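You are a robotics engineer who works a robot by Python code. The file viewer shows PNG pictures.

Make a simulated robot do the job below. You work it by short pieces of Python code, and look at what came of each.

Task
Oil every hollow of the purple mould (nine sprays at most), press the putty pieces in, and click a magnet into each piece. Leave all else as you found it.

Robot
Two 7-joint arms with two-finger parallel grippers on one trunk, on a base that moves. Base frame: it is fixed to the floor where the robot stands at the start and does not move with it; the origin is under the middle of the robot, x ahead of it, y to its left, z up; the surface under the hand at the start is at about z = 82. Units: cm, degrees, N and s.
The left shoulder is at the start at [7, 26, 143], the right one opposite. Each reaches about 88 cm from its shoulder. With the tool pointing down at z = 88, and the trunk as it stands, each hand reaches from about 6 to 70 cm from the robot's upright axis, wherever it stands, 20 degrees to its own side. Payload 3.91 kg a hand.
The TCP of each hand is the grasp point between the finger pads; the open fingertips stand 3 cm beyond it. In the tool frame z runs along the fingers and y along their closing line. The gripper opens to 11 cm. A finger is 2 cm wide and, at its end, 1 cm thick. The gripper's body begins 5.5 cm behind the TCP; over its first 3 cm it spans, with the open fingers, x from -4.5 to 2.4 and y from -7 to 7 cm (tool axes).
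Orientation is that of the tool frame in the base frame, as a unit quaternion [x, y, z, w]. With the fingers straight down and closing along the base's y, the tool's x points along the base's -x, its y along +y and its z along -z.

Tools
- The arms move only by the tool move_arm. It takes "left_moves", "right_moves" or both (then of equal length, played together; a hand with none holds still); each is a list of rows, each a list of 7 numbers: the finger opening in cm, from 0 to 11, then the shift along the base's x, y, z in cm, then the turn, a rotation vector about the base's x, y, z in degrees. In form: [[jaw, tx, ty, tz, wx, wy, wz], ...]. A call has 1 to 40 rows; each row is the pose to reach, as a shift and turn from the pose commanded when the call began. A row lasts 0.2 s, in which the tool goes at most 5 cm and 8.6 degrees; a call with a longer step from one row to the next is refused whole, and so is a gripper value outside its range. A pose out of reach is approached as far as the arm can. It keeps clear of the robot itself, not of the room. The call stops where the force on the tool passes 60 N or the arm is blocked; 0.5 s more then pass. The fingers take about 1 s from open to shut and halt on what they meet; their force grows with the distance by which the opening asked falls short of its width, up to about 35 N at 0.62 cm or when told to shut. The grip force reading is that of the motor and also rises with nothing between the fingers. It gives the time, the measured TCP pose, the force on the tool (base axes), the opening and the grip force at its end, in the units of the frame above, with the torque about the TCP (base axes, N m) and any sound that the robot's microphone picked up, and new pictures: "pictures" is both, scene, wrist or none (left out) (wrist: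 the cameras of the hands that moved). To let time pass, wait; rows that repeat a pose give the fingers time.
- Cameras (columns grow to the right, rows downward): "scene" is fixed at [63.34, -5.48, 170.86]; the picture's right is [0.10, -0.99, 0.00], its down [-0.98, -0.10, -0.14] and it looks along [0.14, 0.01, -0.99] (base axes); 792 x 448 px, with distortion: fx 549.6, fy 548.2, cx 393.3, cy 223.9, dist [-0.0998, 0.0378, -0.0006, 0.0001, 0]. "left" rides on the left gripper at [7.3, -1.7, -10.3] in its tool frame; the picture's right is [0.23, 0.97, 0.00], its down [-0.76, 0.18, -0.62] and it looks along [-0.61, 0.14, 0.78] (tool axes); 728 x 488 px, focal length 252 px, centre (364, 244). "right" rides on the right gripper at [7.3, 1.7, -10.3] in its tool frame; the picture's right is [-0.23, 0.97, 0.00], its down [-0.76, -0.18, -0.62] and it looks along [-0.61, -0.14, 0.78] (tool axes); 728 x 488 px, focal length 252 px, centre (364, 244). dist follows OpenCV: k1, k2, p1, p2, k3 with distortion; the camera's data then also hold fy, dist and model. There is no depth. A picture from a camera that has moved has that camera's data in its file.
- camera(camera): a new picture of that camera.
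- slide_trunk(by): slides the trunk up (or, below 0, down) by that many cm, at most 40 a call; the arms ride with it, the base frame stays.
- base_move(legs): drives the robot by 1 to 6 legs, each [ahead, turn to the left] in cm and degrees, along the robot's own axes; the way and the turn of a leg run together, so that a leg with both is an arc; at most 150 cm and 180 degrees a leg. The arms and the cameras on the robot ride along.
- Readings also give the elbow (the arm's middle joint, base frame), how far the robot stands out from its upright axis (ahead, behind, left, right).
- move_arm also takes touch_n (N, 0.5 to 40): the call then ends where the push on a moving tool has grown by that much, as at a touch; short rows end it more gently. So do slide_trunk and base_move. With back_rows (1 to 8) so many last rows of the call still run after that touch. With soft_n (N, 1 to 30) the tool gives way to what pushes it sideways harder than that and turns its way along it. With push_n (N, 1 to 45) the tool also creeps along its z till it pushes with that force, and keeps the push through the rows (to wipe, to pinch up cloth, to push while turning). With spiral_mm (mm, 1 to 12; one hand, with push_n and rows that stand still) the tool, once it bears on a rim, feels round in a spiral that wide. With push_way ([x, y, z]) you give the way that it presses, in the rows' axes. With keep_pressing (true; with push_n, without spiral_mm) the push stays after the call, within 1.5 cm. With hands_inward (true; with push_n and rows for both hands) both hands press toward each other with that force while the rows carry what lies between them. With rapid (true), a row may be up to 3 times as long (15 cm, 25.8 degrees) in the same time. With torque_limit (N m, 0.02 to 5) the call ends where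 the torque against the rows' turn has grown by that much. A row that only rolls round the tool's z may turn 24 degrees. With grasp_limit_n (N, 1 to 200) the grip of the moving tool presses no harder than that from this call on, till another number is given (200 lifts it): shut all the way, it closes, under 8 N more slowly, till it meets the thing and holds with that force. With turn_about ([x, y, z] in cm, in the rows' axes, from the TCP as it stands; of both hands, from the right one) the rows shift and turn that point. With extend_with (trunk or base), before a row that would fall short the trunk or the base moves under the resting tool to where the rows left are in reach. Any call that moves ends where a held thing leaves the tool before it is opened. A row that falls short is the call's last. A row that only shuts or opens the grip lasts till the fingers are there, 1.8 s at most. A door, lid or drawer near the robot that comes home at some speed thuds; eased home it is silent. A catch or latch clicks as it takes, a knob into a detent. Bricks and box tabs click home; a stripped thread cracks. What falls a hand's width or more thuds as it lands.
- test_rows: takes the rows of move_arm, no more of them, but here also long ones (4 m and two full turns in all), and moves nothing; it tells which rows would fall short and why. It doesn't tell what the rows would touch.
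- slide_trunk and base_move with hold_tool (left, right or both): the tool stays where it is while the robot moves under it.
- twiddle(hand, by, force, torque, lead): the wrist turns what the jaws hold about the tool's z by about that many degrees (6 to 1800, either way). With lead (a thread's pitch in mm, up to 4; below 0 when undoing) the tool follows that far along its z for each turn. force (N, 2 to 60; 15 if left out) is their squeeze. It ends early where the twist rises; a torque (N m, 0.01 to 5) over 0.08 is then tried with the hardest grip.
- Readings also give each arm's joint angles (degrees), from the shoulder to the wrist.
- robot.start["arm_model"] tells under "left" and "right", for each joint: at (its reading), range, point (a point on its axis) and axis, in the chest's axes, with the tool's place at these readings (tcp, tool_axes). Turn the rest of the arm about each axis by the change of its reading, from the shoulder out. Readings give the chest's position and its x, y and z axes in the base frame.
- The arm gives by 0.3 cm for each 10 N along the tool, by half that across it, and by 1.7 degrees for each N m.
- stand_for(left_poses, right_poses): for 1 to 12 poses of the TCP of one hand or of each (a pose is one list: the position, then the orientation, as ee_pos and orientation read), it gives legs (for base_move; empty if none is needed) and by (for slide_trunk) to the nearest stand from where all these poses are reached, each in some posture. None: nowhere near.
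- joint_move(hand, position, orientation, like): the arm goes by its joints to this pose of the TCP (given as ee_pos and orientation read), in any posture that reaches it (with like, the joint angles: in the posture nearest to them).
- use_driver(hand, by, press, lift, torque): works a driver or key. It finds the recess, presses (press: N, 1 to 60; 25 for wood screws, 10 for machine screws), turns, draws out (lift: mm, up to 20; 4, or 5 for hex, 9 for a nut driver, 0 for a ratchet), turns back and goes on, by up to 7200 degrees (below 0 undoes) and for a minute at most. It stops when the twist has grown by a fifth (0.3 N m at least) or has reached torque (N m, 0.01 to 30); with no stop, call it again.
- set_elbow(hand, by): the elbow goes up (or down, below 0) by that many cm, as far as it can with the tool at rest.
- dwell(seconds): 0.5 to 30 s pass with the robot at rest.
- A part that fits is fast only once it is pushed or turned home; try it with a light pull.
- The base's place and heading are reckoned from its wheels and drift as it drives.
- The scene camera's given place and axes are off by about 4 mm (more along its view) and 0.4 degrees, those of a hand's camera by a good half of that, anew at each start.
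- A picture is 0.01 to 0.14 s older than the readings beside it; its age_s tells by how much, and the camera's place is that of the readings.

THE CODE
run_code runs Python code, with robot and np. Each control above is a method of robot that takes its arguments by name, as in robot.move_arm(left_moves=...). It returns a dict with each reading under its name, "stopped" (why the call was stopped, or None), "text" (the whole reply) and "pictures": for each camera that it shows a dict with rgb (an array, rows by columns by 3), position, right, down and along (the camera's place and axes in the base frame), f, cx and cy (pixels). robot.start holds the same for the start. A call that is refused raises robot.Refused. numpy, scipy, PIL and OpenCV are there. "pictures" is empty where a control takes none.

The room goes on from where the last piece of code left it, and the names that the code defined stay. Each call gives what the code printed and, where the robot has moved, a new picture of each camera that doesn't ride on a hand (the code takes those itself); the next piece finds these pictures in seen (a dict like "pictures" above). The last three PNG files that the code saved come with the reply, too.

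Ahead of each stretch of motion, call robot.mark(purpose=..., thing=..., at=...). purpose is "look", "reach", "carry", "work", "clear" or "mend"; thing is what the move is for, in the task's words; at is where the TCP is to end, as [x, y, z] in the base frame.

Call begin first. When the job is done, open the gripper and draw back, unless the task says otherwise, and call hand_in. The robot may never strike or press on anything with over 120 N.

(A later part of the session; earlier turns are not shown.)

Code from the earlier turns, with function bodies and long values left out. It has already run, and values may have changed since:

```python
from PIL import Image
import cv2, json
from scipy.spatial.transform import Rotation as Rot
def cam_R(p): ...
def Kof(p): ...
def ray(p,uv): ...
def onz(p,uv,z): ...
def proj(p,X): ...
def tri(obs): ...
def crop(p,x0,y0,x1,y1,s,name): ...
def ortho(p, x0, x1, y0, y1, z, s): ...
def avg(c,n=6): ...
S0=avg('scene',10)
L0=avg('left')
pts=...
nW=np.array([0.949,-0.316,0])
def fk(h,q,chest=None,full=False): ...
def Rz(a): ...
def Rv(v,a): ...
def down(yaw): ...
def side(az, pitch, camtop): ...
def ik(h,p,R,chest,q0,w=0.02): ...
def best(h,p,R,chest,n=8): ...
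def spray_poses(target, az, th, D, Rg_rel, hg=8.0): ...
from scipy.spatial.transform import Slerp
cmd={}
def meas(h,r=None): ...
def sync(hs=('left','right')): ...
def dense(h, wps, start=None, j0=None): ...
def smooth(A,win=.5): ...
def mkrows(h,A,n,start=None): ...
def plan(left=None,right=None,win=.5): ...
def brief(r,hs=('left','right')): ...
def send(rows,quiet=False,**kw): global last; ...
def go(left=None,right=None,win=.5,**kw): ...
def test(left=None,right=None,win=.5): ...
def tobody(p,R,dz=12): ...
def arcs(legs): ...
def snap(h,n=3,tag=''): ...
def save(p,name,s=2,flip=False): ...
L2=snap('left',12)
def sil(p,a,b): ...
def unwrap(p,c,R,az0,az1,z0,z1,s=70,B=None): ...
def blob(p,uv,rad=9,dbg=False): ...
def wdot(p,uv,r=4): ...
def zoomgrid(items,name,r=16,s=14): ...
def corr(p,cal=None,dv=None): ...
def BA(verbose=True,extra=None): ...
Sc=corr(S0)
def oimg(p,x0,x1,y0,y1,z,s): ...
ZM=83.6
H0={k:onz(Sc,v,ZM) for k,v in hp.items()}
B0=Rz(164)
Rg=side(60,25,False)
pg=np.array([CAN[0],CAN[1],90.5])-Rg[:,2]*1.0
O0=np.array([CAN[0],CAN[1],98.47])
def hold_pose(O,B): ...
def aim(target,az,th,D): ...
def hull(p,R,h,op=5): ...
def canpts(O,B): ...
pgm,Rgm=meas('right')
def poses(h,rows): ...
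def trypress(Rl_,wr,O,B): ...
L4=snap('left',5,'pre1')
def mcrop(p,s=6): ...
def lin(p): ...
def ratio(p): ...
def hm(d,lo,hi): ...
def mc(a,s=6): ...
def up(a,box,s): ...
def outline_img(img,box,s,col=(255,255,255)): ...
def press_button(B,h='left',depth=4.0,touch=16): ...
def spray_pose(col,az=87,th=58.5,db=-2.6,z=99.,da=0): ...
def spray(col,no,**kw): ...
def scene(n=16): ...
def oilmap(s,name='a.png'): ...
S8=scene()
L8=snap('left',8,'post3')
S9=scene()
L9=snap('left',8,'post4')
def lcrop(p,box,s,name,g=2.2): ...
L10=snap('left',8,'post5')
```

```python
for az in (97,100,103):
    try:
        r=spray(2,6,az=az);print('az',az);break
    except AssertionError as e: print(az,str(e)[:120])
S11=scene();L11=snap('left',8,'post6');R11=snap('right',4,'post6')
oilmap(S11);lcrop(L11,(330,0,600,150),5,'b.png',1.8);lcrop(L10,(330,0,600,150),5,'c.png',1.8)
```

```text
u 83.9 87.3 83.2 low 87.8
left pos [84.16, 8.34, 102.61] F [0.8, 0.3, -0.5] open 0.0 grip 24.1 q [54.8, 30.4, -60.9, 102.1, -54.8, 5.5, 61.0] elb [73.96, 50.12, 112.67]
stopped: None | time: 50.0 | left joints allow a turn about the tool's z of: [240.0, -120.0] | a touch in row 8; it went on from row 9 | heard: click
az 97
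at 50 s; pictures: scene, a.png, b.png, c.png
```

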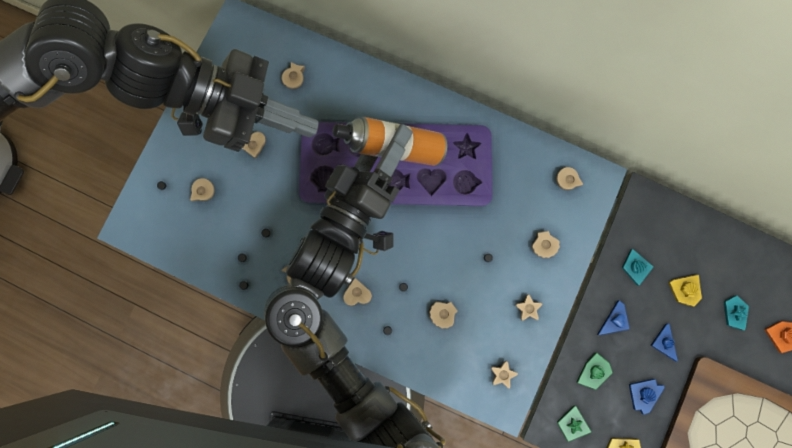

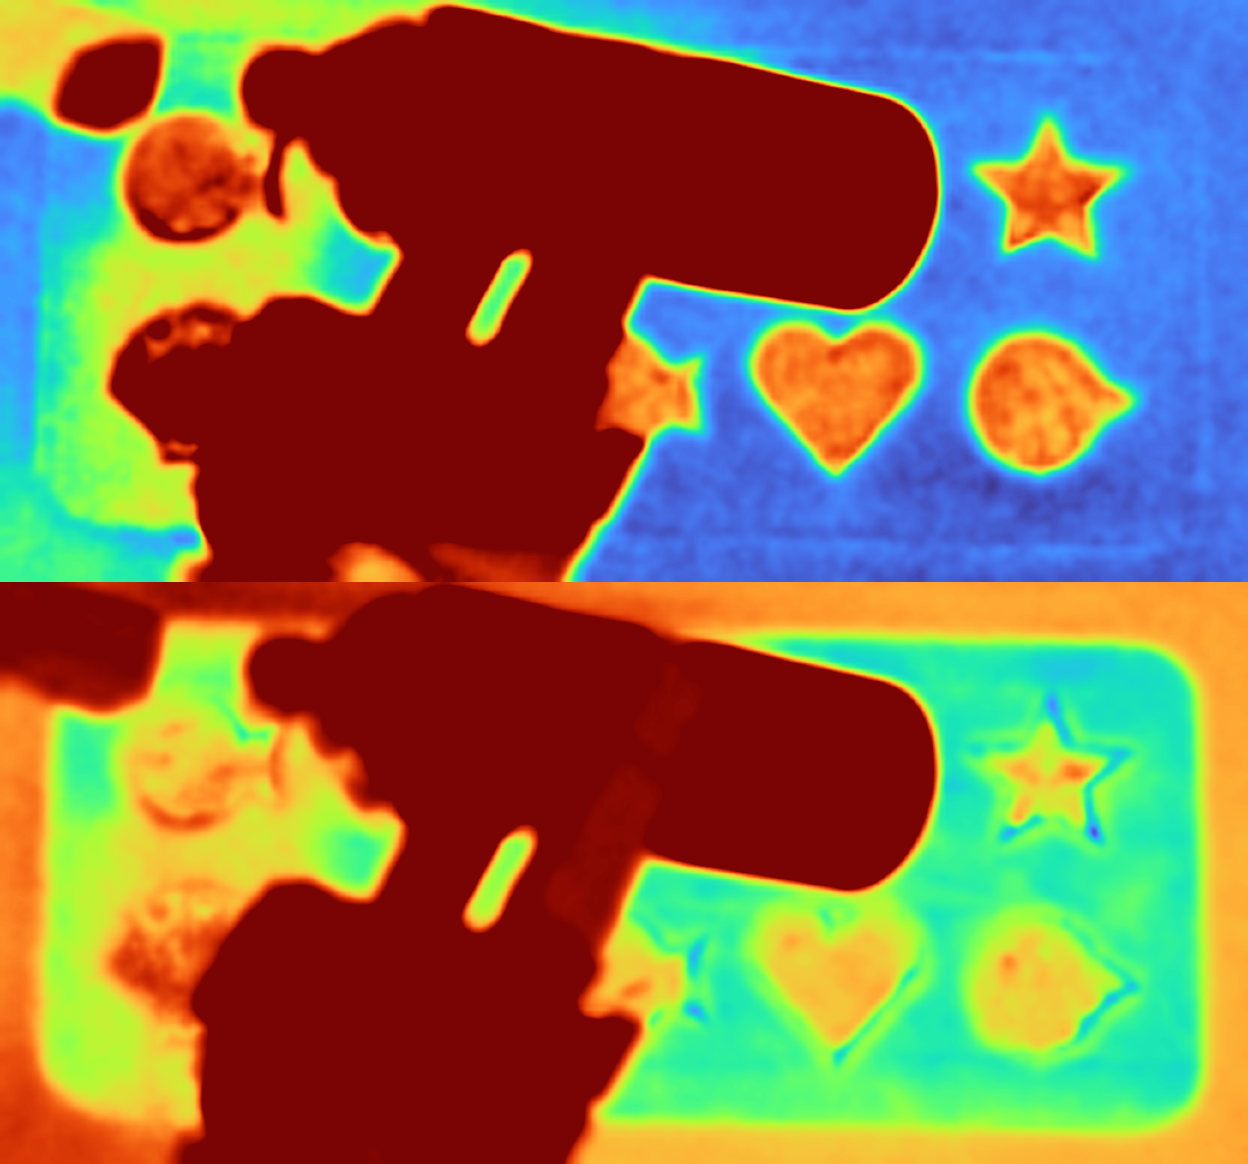

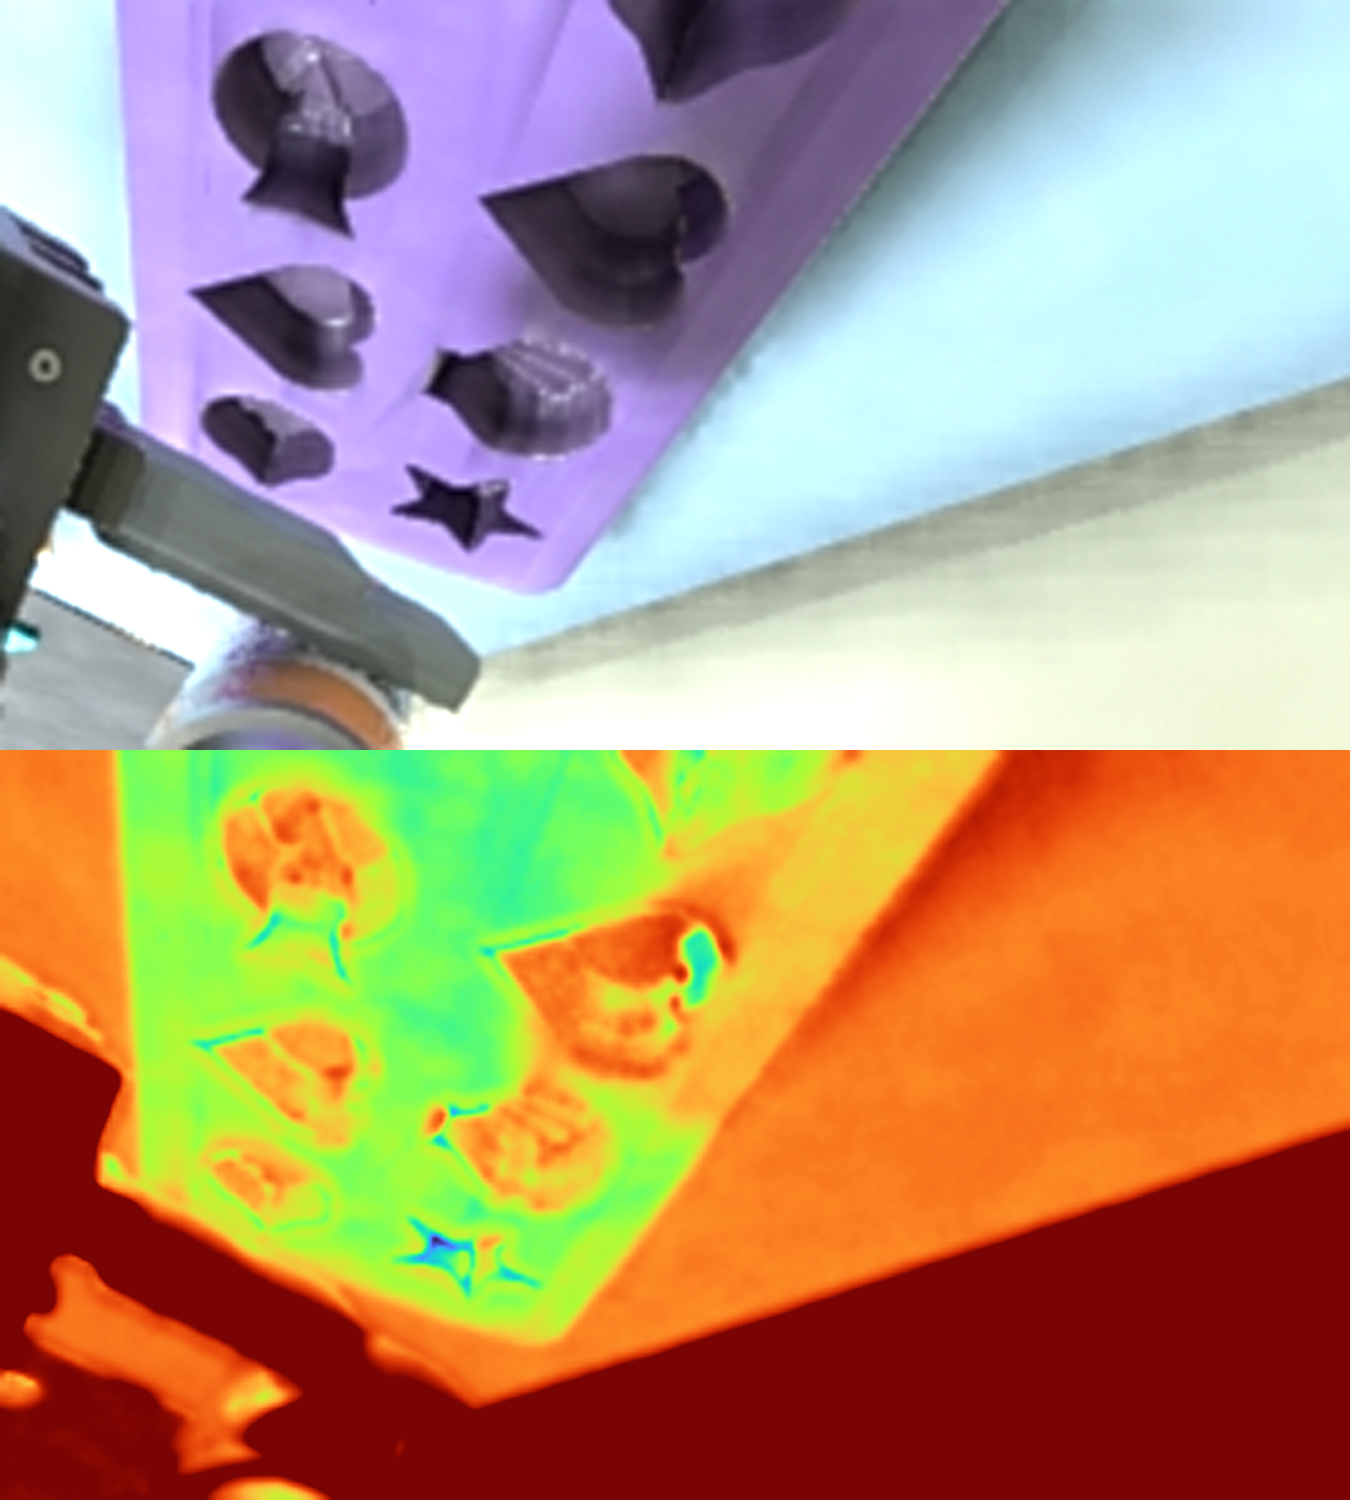

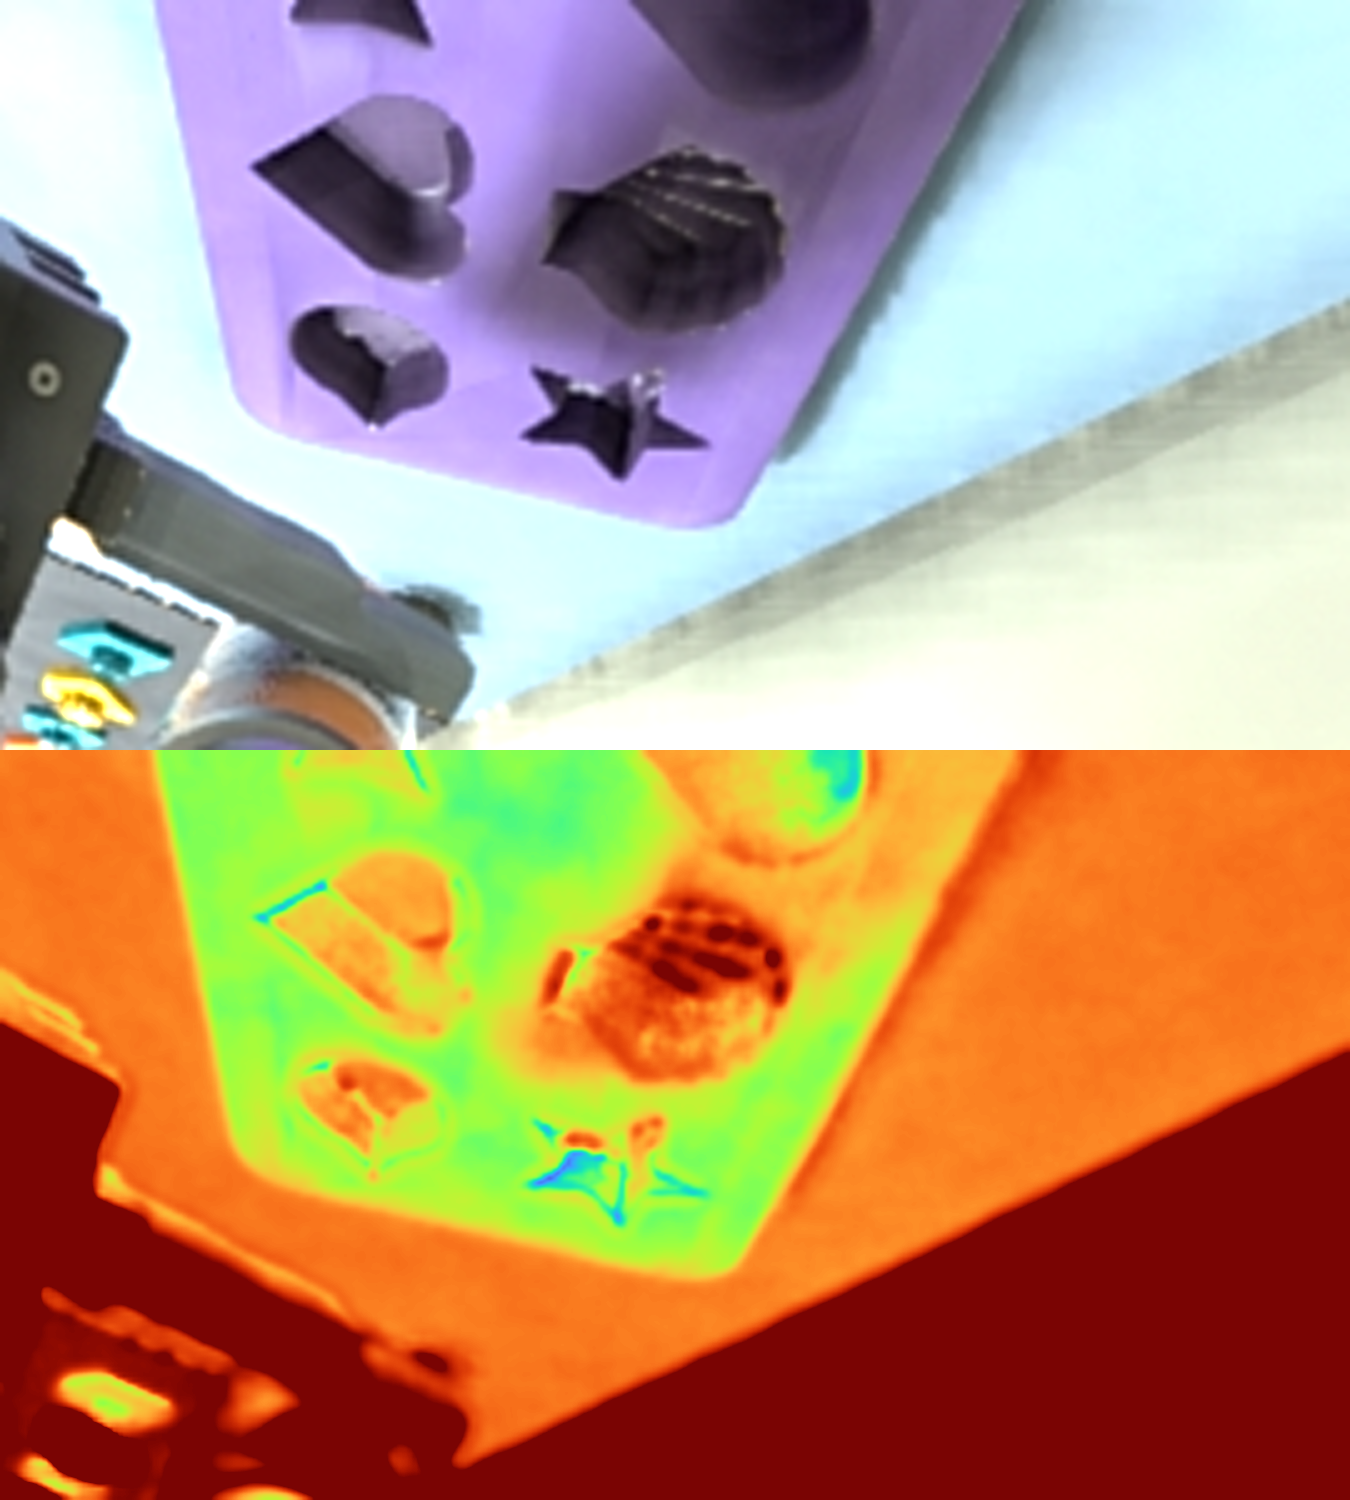

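```python
def orthof(p,arr,x0,x1,y0,y1,z,s):
    q=corr(p);xs=np.arange(x1,x0,-1/s);ys=np.arange(y1,y0,-1/s);X,Y=np.meshgrid(xs,ys,indexing='ij')
    uv=proj(q,np.c_[X.ravel(),Y.ravel(),np.full(X.size,z)]).reshape(*X.shape,2).astype(np.float32)
    return cv2.remap(arr.astype(np.float32),uv[...,0],uv[...,1],cv2.INTER_CUBIC)
bx=(79.5,92,-20.5,-12.5,ZM,50)
a=orthof(L4,ratio(L4),*bx);b=orthof(L9,ratio(L9),*bx)
top=np.hstack([hm(a,-1.3,.5),hm(b,-1.3,.5),hm(b-a,-.1,.8)])
bot=np.hstack([np.clip(orthof(p,p['rgb'],*bx)*3,0,255).astype(np.uint8) for p in (L4,L9,L10)])
Image.fromarray(np.vstack([top,bot])).save('a.png')
box=(412,126,490,200)
a=outline_img(hm(up(ratio(S11)-ratio(S0),box,14),-.1,.6),box,14);Image.fromarray(a).save('b.png')
```

```text
at 50 s; pictures: a.png, b.png
```

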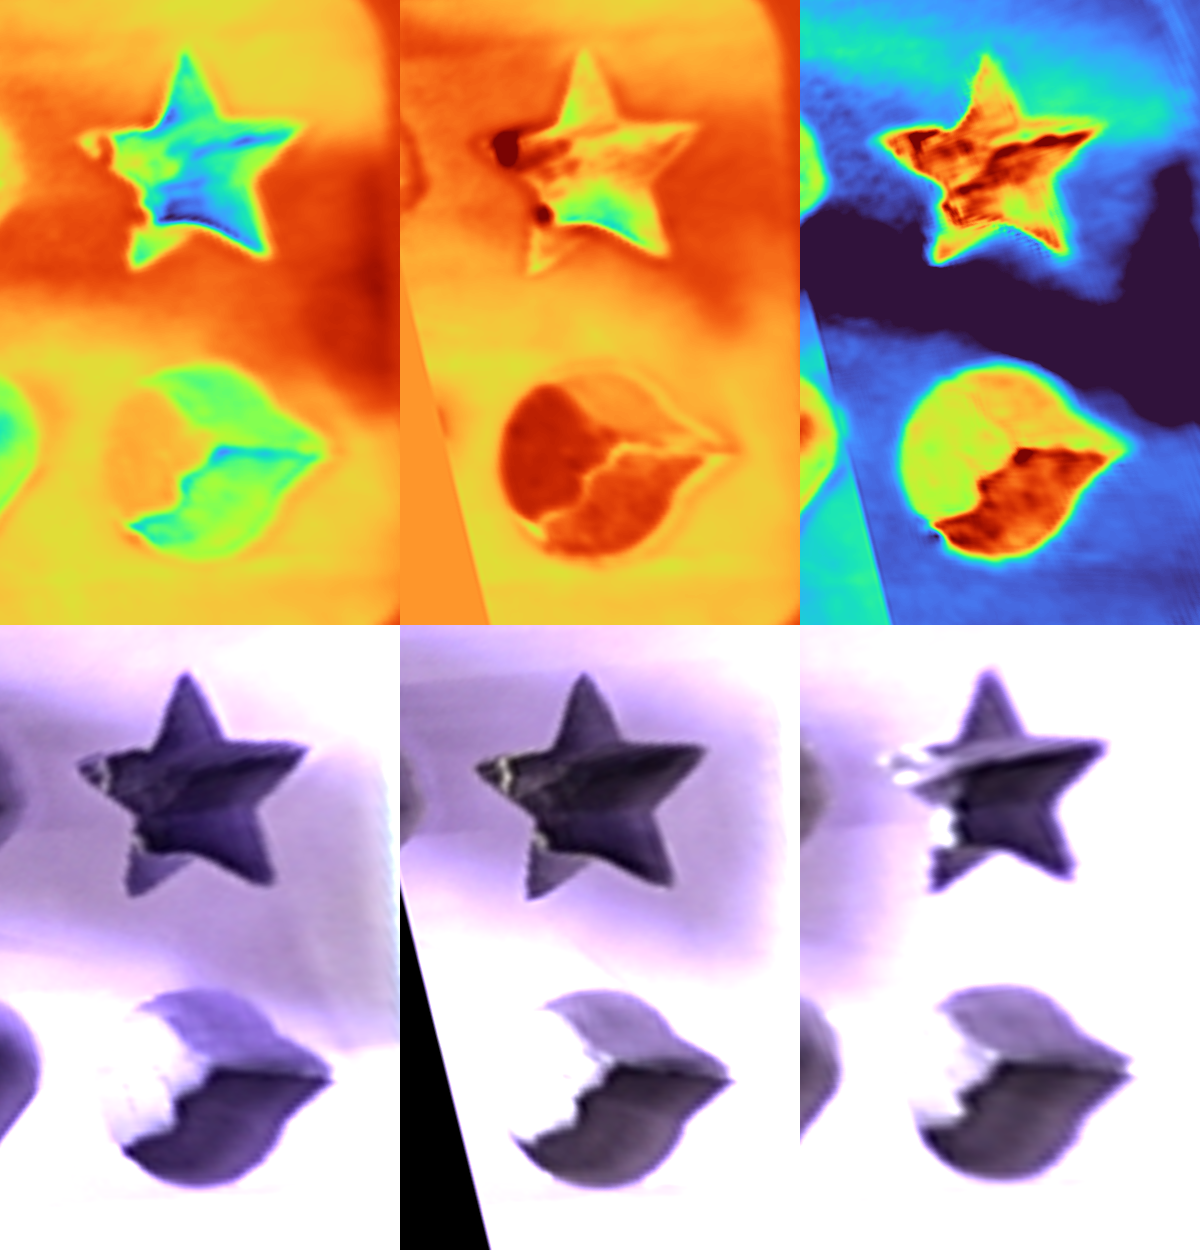

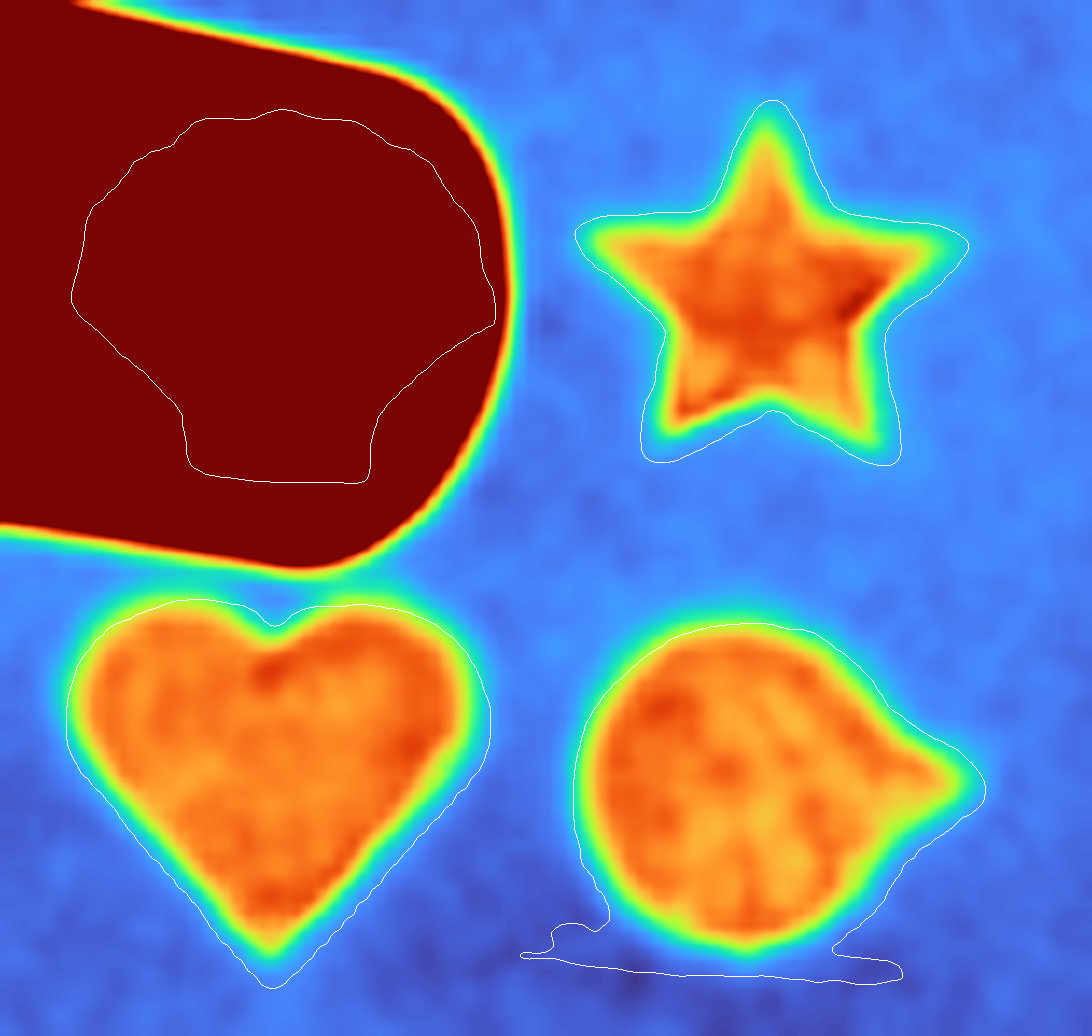

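```python
pl2,Rl2=L2['tcp']
wr=[dict(t=.5),dict(p=cmd['right'][0]*.75+pgm*.25+[0,0,4],R=(Slerp([0,1],Rot.from_matrix([cmd['right'][1],Rgm]))(.27)).as_matrix()),dict(p=pgm+[-1,-1,6],R=Rgm),dict(p=pgm+[0,0,1.5],v=10)]
wl=[dict(p=pl2,R=Rl2,v=18),dict(t=2.3)]
rows=plan(wl,wr)
for (a,A),(b,Bm) in zip(poses('right',rows),poses('left',rows)):
    Bc=A@Rg.T@B0;Oc=a+A@Rg.T@(O0-pg);cp=canpts(Oc,Bc);hh=hull(a,A,'right')
    print(a.round(0),'low',cp[:,2].min().round(1),hh[:,2].min().round(1),'u',max((cp@nW).max(),(hh@nW).max()).round(0),'tip-button',np.linalg.norm(b+Bm[:,2]*3-Oc).round(1))
t=robot.test_rows(**rows)['text'];print(t)
if 'every row' in t:
    robot.mark(purpose='carry',thing='oil can, back to its place',at=list(map(float,pgm)))
    r=send(rows)
    S12=scene();L12=snap('left',12,'home');R12=snap('right',3,'home');oilmap(S12)
    bx=(77.5,92,-20.5,11,ZM,36)
    a=orthof(L2,ratio(L2),*bx);b=orthof(L12,ratio(L12),*bx)
    Image.fromarray(np.vstack([hm(b-a,-.1,.8),np.clip(orthof(L12,L12['rgb'],*bx)*2,0,255).astype(np.uint8)])).save('b.png');save(L12,'l.png')
```

```text
[84. -3. 95.] low 88.8 87.6 u 87.0 tip-button 3.6
[84. -3. 95.] low 88.8 87.6 u 87.0 tip-button 5.7
[84. -3. 95.] low 88.8 87.6 u 87.0 tip-button 9.1
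[84. -3. 95.] low 88.8 87.8 u 87.0 tip-button 12.4
[85. -2. 96.] low 89.0 88.5 u 88.0 tip-button 15.0
[86. -1. 97.] low 89.4 89.6 u 88.0 tip-button 17.3
[87.  1. 98.] low 89.8 90.8 u 89.0 tip-button 19.7
[88.  3. 98.] low 90.0 91.8 u 89.0 tip-button 22.1
[89.  4. 98.] low 89.7 92.2 u 89.0 tip-button 23.7
[90.  6. 98.] low 89.3 92.3 u 90.0 tip-button 23.3
[91.  8. 98.] low 88.9 92.5 u 90.0 tip-button 22.4
[92. 10. 98.] low 88.7 92.6 u 90.0 tip-button 21.6
[93. 11. 98.] low 88.4 92.7 u 90.0 tip-button 21.0
[94. 13. 98.] low 88.3 92.7 u 90.0 tip-button 20.5
[95. 15. 97.] low 88.1 92.7 u 90.0 tip-button 20.1
[96. 17. 97.] low 88.1 92.6 u 90.0 tip-button 19.9
[97. 18. 97.] low 88.1 92.5 u 91.0 tip-button 19.9
[98. 20. 97.] low 87.6 91.9 u 91.0 tip-button 19.9
[98. 20. 95.] low 86.2 90.5 u 92.0 tip-button 19.7
[99. 21. 94.] low 84.7 88.9 u 92.0 tip-button 19.6
[99. 21. 93.] low 83.8 88.0 u 92.0 tip-button 19.6
[99. 21. 93.] low 83.7 87.9 u 92.0 tip-button 19.6
every row is in reach
left pos [83.88, 35.38, 101.16] F [-0.1, -0.5, -0.4] open 0.0 grip 24.3 q [55.1, 58.2, -62.4, 91.3, -65.8, 39.0, 23.9] elb [65.49, 64.49, 119.29]
right pos [99.04, 20.56, 92.78] F [0.5, -1.0, -2.1] open 4.92 grip 34.9 q [34.4, -12.7, -19.1, 56.7, -42.0, -26.7, 2.7] elb [64.52, -8.66, 102.25]
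stopped: None | time: 54.6 | left joints allow a turn about the tool's z of: [210.0, -150.0] | right joints allow a turn about the tool's z of: [0.0, -280.0]
at 55 s; pictures: scene, a.png, b.png, l.png
```

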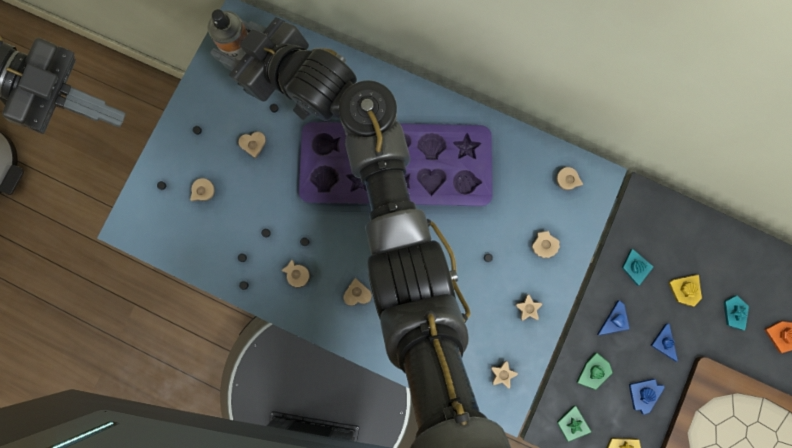

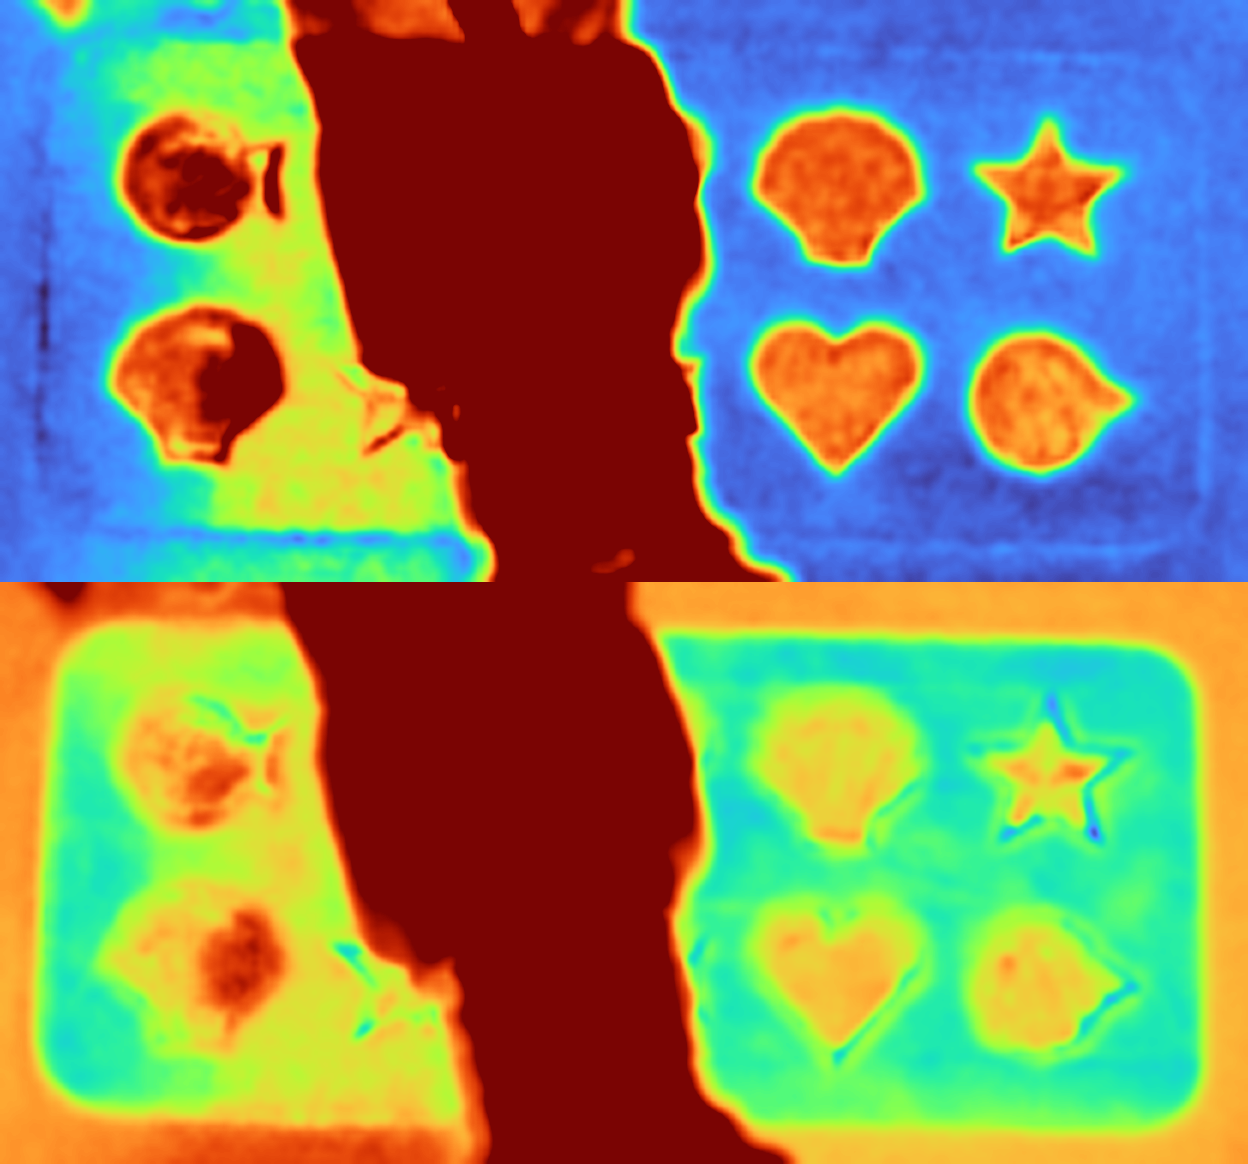

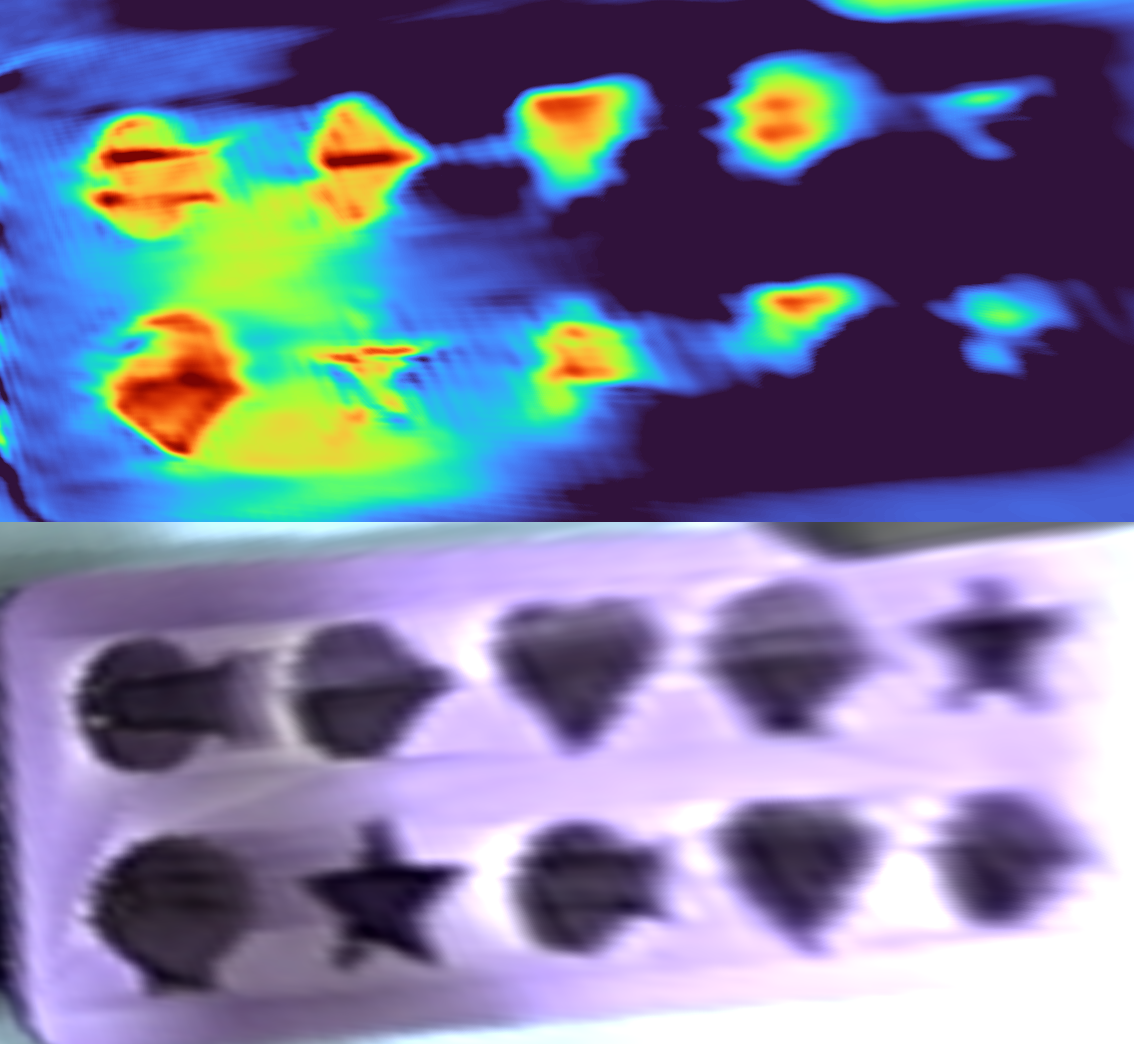

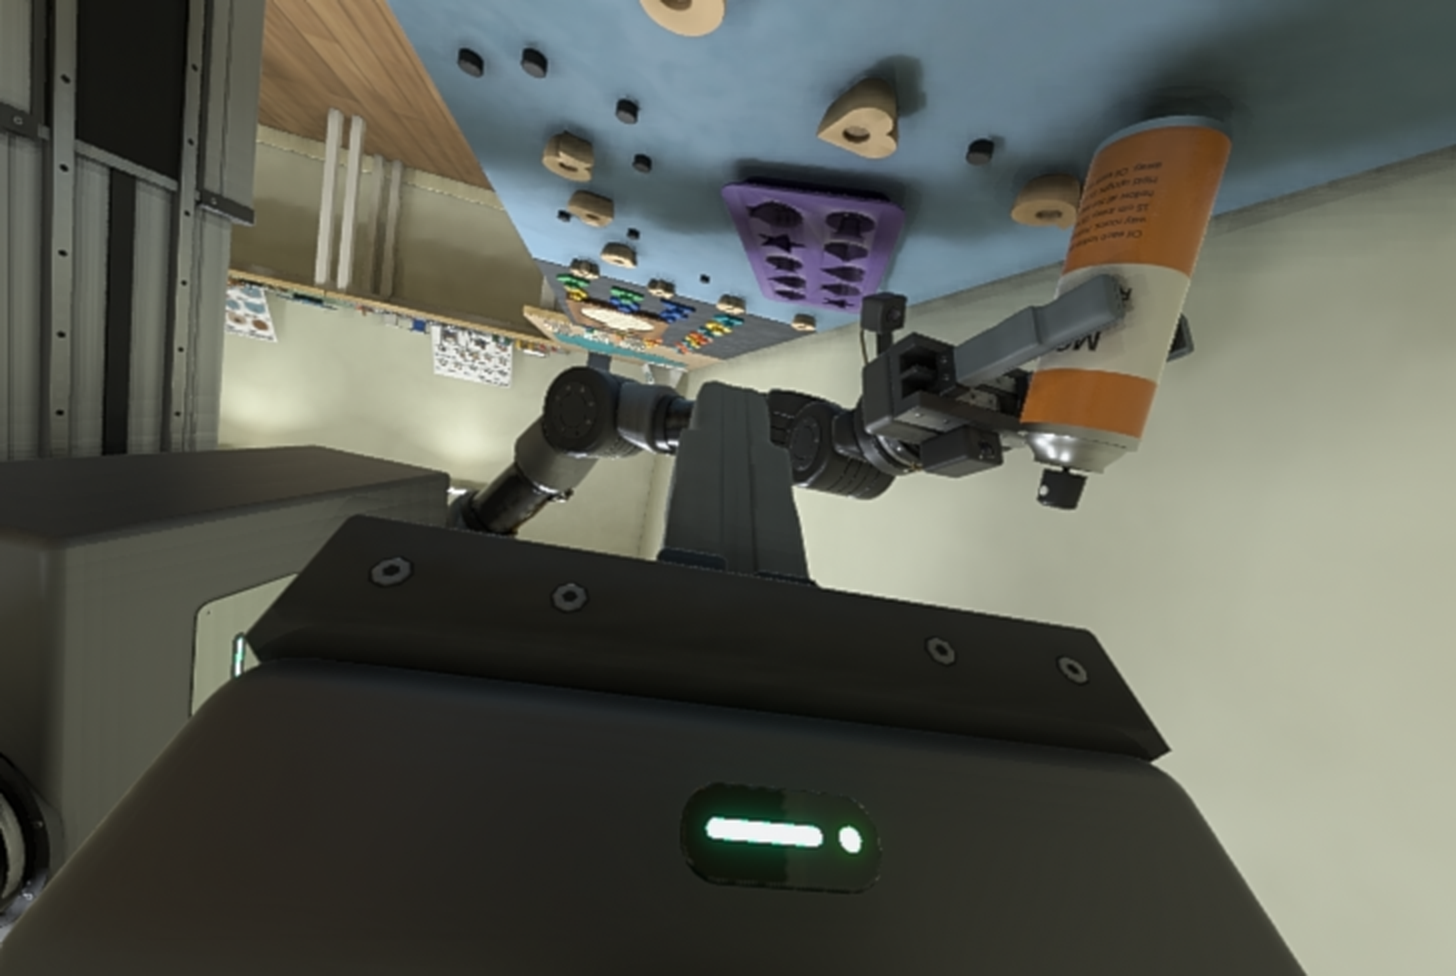

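```python
sync(['right'])
dz=meas('right')[0][2]-pgm[2]
dxy=(pgm-meas('right')[0])[:2]
rows={'right_moves':[[0,float(dxy[0]),float(dxy[1]),-float(d),0,0,0] for d in (0.5,1.0,dz-.3,dz-.1,dz+.1,dz+.3,dz+.5)]}
r=send(rows,touch_n=3);sync()
PN=['fishA','heartA','conchA','fishB','heartB','shellA','starA','starB','shellB','conchB']
ZP=83.45
ims=[]
for k in PN:
    c_=onz(Sc,pts[k],ZP);ims.append(oimg(S0,c_[0]-3.5,c_[0]+3.5,c_[1]-3.5,c_[1]+3.5,ZP,40)[:280,:280])
for k in H0:
    c_=H0[k];ims.append(np.clip(oimg(S0,c_[0]-3.5,c_[0]+3.5,c_[1]-3.5,c_[1]+3.5,ZM,40)[:280,:280]*1.8,0,255).astype(np.uint8))
Image.fromarray(np.vstack([np.hstack(ims[i:i+5]) for i in range(0,20,5)])).save('a.png')
out=[]
for p,k in ((L12,'heartA'),(L12,'fishA'),(L0,'shellA')):
    row=[]
    for z in (83.2,83.4,83.6,83.8):
        c_=onz(Sc,pts[k],z);bx=(c_[0]-3.5,c_[0]+3.5,c_[1]-3.5,c_[1]+3.5,z,45)
        a=oimg(S0,*bx)[:315,:315,0];b=oimg(p,*bx)[:315,:315,0];row.append(np.dstack([a,b,b]))
    out.append(np.hstack(row))
Image.fromarray(np.vstack(out)).save('b.png')
```

```text
right pos [99.06, 20.98, 91.1] F [-1.1, -0.6, -1.1] open 4.92 grip 34.5 q [34.8, -13.0, -19.8, 52.6, -40.3, -23.8, 0.4] elb [64.61, -8.5, 102.67]
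stopped: stopped in row 7 (right hand): the force on the tool changed by as much as was asked; the commanded pose now lies on the row's line, as far along as the tool got | time: 56.5 | right joints allow a turn about the tool's z of: [0.0, -280.0] | stopped in row 7 (right hand): the force on the tool changed by as much as was asked; the commanded pose now lies on the row's line, as far along as the tool got
at 57 s; pictures: scene, a.png, b.png
```

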